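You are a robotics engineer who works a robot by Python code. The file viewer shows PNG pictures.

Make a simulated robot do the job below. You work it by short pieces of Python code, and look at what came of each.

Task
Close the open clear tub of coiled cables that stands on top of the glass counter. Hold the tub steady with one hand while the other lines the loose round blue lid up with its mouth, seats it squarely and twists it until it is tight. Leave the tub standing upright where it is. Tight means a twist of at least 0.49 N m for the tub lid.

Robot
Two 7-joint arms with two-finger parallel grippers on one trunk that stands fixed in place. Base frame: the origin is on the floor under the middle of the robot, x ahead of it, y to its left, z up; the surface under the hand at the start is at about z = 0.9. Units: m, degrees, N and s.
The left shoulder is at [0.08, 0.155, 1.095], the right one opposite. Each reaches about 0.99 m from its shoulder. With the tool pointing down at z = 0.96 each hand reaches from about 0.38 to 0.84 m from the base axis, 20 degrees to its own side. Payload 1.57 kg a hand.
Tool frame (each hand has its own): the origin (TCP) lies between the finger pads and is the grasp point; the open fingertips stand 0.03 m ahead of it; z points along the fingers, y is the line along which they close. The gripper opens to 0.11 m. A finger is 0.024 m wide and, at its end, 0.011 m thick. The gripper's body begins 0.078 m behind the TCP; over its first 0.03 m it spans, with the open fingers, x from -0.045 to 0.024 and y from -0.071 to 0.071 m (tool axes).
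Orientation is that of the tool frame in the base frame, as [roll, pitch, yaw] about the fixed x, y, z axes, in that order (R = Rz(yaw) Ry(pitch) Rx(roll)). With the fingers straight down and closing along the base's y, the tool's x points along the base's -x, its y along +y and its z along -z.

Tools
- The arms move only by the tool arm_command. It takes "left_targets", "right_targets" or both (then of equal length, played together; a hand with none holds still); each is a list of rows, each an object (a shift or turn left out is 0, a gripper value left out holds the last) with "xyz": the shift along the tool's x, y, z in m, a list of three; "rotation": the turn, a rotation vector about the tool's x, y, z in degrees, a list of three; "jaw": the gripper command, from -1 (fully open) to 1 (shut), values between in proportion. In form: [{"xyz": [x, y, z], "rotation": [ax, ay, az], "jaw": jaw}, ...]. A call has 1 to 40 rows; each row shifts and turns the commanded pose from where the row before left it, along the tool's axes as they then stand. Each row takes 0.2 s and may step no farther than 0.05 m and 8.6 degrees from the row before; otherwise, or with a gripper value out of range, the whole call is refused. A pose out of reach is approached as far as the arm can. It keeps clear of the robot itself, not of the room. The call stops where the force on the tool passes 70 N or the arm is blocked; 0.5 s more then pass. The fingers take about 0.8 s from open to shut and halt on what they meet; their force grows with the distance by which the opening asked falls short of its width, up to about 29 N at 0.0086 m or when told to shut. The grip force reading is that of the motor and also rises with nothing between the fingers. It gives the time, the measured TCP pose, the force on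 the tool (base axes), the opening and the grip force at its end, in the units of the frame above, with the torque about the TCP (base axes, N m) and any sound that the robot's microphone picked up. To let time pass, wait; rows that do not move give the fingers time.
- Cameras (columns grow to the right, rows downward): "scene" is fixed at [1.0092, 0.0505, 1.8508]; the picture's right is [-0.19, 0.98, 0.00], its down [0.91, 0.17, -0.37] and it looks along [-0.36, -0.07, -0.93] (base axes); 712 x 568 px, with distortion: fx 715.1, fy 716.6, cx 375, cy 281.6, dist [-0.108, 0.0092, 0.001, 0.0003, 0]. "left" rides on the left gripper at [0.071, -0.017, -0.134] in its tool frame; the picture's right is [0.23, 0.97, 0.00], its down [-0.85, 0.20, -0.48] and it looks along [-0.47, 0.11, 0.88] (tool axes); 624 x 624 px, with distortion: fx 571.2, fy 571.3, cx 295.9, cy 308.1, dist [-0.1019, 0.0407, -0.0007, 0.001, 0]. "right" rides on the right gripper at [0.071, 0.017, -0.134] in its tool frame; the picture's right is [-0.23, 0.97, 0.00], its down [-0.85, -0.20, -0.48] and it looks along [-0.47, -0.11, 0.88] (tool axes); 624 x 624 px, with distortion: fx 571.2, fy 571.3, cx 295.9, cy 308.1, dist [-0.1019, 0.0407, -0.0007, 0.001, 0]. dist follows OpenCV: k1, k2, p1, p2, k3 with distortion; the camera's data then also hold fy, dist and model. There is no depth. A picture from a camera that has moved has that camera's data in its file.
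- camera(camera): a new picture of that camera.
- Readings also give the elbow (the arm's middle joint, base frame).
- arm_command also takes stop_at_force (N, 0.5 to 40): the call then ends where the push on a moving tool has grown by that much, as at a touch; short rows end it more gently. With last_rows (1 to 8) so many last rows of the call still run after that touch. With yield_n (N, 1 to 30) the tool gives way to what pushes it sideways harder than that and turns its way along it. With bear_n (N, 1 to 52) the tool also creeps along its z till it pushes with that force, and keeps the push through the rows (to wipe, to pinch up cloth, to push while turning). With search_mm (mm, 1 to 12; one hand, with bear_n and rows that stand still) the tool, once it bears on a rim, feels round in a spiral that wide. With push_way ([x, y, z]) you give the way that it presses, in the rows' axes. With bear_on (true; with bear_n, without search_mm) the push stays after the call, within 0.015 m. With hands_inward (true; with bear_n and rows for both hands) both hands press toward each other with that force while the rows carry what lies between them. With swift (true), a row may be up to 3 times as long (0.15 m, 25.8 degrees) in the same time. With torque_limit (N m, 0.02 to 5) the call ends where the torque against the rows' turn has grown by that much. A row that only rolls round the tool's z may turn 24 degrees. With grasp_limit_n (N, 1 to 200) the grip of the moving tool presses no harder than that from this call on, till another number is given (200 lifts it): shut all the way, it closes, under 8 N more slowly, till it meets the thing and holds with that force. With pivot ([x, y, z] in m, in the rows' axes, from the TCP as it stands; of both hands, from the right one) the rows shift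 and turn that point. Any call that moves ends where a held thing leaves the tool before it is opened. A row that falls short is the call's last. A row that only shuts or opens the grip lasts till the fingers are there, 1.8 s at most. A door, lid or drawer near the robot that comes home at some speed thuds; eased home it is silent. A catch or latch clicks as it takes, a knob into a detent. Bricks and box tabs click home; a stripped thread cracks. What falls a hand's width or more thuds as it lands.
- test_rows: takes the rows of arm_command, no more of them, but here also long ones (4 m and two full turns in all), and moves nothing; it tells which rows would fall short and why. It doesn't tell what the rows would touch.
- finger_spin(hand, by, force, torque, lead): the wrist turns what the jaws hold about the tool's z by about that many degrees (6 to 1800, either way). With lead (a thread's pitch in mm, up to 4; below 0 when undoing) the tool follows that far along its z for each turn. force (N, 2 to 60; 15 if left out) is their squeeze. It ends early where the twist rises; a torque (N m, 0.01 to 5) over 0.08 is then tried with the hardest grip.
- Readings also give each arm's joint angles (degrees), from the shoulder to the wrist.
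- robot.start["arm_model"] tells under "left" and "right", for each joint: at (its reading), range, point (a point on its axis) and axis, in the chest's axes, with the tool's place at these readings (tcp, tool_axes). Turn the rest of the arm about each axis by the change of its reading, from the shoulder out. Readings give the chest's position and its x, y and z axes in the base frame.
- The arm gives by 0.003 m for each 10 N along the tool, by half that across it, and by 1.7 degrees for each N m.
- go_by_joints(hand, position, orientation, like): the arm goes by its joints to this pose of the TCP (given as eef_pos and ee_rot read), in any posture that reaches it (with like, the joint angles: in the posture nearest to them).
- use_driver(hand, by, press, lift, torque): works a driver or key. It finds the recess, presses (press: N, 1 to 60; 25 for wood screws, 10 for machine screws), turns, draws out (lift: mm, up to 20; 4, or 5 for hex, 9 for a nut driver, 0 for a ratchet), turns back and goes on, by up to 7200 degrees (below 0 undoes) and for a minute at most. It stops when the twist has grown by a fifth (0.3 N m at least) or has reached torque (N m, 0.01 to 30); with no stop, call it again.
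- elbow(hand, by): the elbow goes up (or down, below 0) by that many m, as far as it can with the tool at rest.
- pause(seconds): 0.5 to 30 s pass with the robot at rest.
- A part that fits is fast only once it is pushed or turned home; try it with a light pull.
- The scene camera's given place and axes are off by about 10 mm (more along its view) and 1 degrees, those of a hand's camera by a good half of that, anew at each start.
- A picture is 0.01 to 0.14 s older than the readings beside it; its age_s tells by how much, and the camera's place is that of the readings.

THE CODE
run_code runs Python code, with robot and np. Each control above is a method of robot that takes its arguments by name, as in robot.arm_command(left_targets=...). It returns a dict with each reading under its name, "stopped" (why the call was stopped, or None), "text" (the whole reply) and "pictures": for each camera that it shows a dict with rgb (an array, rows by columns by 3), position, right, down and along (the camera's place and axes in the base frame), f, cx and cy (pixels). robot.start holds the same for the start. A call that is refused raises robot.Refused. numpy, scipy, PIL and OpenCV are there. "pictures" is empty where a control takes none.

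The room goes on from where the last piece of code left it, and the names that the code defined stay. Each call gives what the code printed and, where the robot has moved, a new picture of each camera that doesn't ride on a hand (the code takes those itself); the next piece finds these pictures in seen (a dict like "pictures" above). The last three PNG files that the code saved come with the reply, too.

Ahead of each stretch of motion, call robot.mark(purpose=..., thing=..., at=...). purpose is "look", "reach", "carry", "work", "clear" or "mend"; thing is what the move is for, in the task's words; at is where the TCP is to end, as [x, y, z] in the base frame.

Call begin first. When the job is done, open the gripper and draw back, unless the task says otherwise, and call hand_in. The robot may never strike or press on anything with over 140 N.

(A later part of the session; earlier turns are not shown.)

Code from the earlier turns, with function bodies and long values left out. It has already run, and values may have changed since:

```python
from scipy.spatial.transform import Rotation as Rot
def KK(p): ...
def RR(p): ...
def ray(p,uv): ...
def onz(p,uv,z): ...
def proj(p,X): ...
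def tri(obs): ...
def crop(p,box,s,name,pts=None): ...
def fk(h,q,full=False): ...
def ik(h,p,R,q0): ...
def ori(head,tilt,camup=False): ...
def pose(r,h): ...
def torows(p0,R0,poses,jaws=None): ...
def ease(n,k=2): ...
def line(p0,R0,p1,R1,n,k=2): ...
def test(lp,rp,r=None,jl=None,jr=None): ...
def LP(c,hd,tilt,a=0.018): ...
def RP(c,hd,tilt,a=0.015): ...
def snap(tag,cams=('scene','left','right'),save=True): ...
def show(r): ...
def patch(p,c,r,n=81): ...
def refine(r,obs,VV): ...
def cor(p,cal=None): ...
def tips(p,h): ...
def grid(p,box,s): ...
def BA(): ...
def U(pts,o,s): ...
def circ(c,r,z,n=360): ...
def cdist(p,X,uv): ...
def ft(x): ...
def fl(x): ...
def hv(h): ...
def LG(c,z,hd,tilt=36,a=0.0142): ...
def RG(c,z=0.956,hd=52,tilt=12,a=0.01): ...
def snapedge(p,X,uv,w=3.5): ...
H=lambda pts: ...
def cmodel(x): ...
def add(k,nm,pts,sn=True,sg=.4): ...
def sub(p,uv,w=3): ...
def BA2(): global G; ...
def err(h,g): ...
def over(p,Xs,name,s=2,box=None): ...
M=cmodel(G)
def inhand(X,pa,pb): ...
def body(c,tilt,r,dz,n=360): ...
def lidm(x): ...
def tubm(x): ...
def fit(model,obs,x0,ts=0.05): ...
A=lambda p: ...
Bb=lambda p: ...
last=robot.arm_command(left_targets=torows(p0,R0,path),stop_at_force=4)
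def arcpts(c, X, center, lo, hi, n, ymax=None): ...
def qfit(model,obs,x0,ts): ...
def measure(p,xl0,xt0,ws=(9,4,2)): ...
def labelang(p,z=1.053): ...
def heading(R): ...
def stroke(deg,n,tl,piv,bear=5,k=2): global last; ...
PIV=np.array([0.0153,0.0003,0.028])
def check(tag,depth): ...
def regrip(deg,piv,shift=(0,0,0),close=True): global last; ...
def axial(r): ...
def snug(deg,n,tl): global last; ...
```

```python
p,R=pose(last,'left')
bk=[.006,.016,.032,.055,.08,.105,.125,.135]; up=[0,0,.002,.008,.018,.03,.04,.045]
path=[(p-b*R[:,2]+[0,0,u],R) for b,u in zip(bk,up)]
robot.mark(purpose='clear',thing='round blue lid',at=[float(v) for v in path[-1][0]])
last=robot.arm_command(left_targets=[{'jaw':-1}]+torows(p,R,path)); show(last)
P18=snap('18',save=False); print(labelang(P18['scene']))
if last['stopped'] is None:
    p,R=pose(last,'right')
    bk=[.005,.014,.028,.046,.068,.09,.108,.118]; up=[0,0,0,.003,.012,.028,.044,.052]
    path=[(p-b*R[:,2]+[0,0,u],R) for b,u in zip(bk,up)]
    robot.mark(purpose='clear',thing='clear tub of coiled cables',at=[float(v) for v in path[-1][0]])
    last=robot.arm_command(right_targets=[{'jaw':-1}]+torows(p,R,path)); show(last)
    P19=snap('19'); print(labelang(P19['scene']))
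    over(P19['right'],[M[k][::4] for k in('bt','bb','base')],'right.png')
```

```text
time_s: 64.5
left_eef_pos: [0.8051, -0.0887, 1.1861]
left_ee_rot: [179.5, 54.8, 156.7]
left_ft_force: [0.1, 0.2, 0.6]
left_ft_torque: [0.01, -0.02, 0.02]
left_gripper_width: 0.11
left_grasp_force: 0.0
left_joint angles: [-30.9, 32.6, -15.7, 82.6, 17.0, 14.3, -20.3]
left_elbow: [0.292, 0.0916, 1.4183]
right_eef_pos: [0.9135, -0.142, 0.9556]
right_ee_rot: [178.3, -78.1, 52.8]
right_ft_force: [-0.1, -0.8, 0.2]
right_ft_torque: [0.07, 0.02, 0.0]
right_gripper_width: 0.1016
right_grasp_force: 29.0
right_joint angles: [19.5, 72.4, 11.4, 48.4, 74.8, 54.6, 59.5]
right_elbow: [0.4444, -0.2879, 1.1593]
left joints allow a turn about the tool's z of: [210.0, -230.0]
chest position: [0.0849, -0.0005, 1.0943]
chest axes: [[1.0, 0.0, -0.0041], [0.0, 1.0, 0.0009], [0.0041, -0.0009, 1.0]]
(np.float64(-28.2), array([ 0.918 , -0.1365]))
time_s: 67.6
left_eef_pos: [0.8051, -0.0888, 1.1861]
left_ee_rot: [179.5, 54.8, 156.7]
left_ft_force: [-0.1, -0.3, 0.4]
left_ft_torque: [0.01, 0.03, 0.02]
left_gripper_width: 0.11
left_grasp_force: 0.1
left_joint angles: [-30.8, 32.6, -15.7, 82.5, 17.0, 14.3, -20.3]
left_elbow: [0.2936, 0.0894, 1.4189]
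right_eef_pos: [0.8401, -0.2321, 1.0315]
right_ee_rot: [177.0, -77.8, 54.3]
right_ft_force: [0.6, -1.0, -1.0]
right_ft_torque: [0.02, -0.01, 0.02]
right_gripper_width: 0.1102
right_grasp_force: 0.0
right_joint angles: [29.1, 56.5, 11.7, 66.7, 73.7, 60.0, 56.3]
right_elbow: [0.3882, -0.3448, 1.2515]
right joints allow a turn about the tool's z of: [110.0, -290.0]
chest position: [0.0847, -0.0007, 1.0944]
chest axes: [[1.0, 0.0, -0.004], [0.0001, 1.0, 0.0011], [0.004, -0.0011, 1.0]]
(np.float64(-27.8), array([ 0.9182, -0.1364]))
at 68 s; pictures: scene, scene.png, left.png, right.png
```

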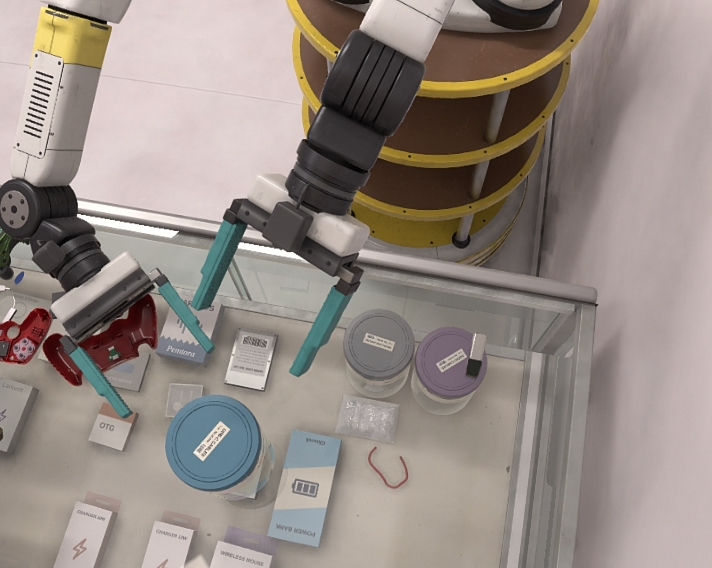

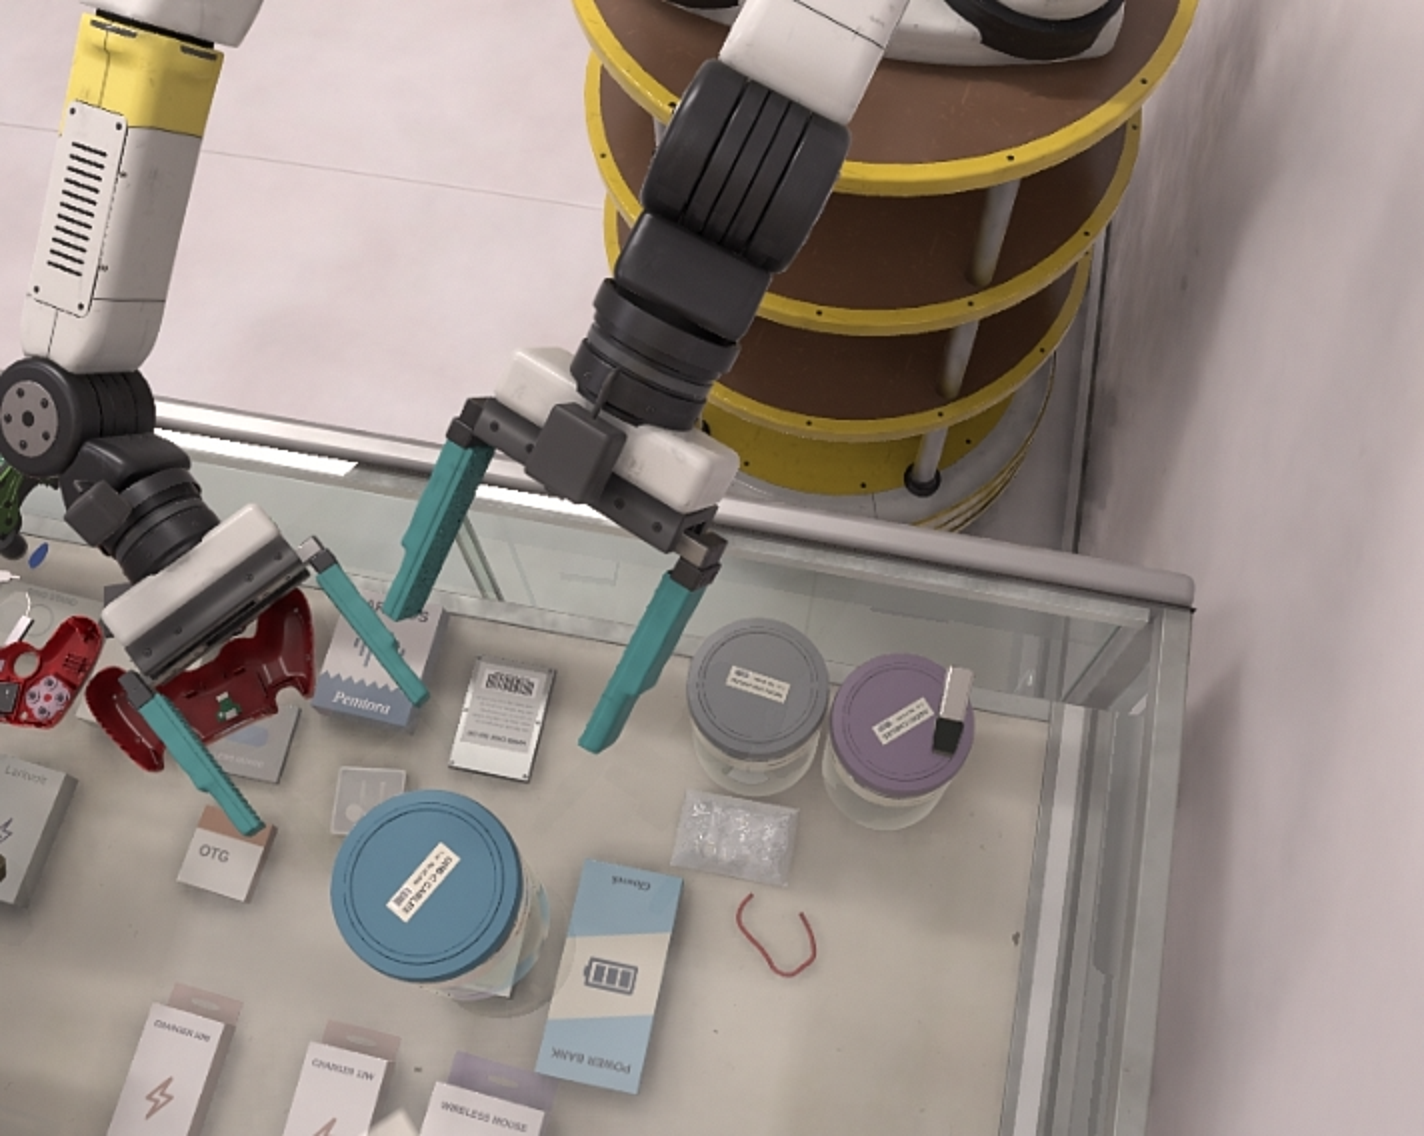

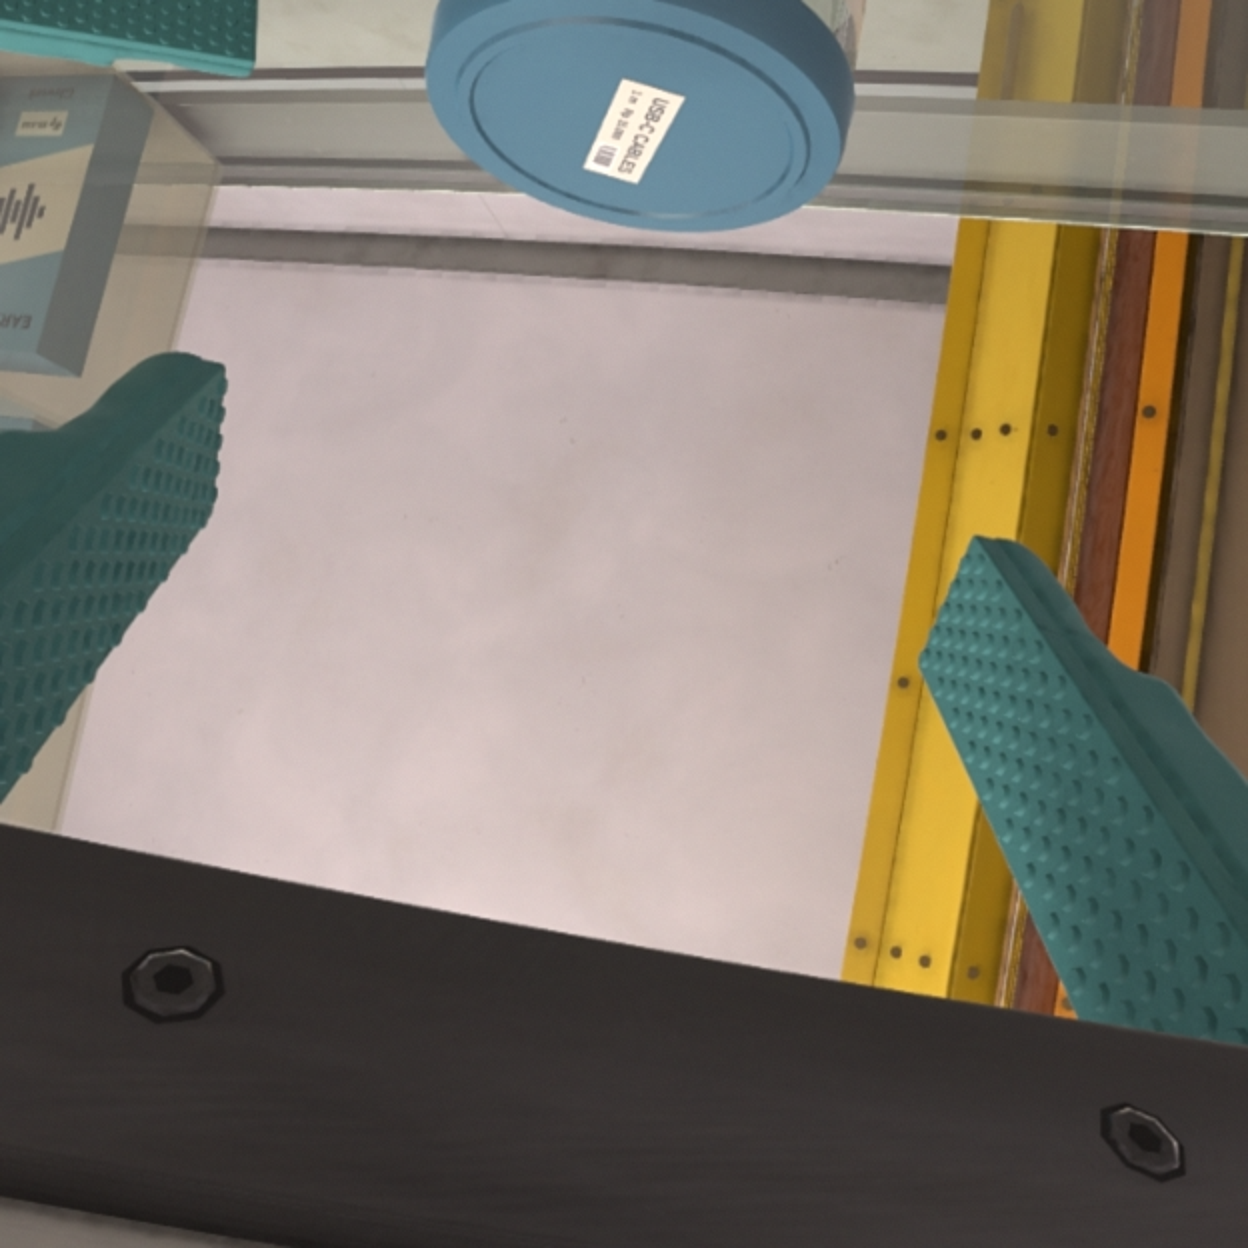

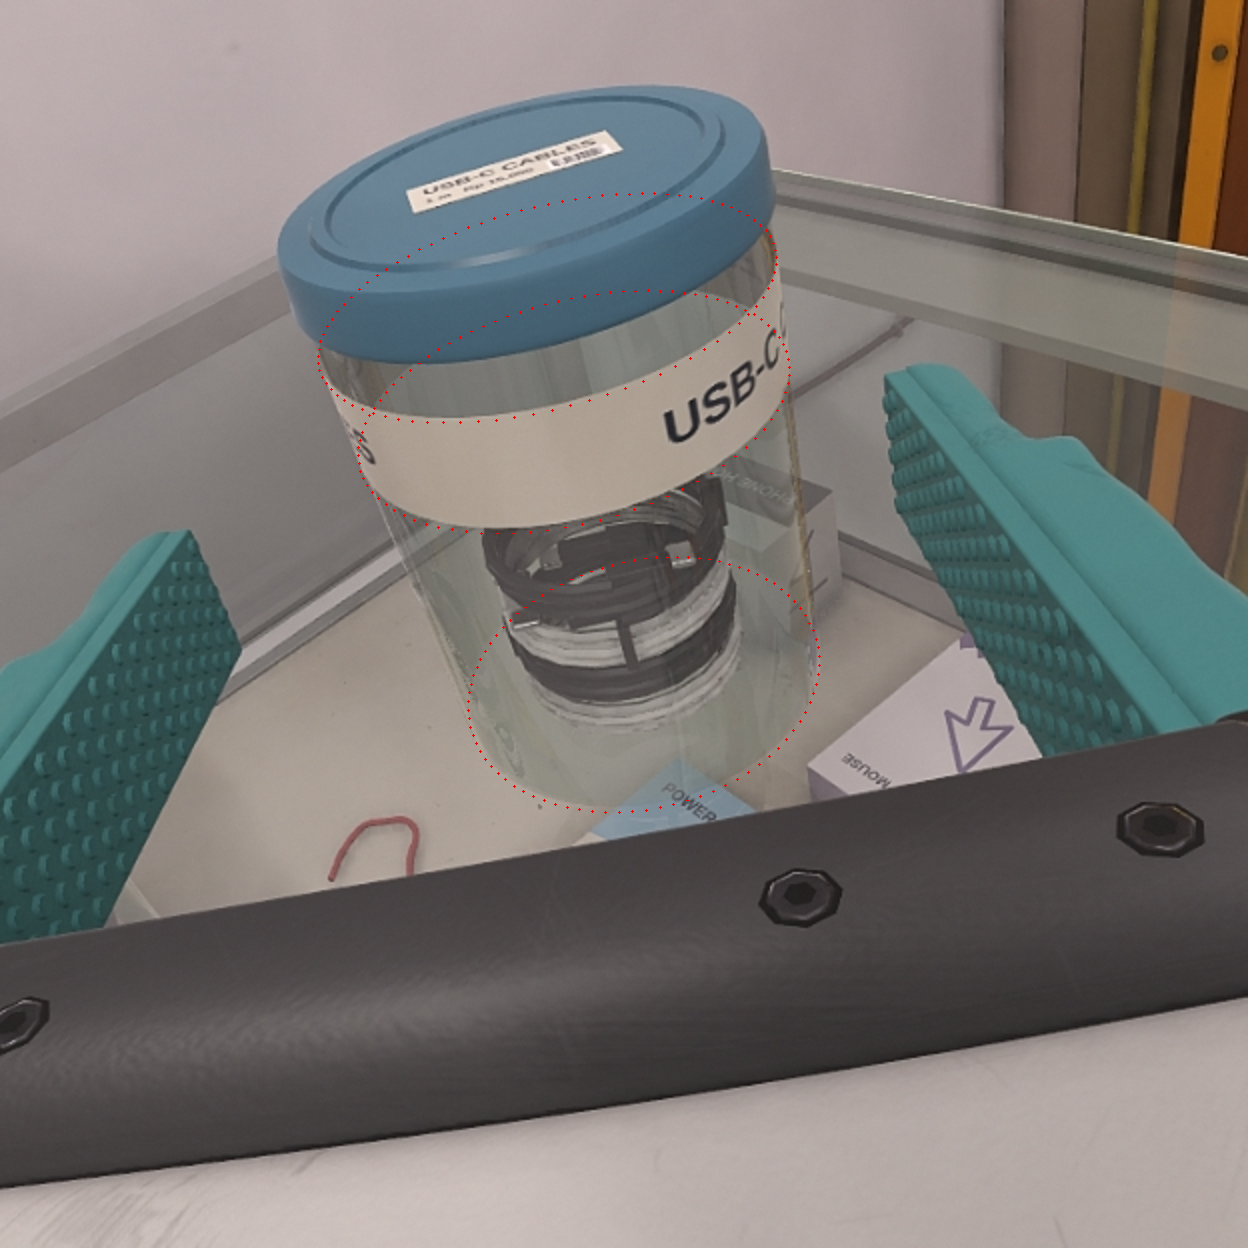

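Request:
hand_in()

```text
Handed in.
```

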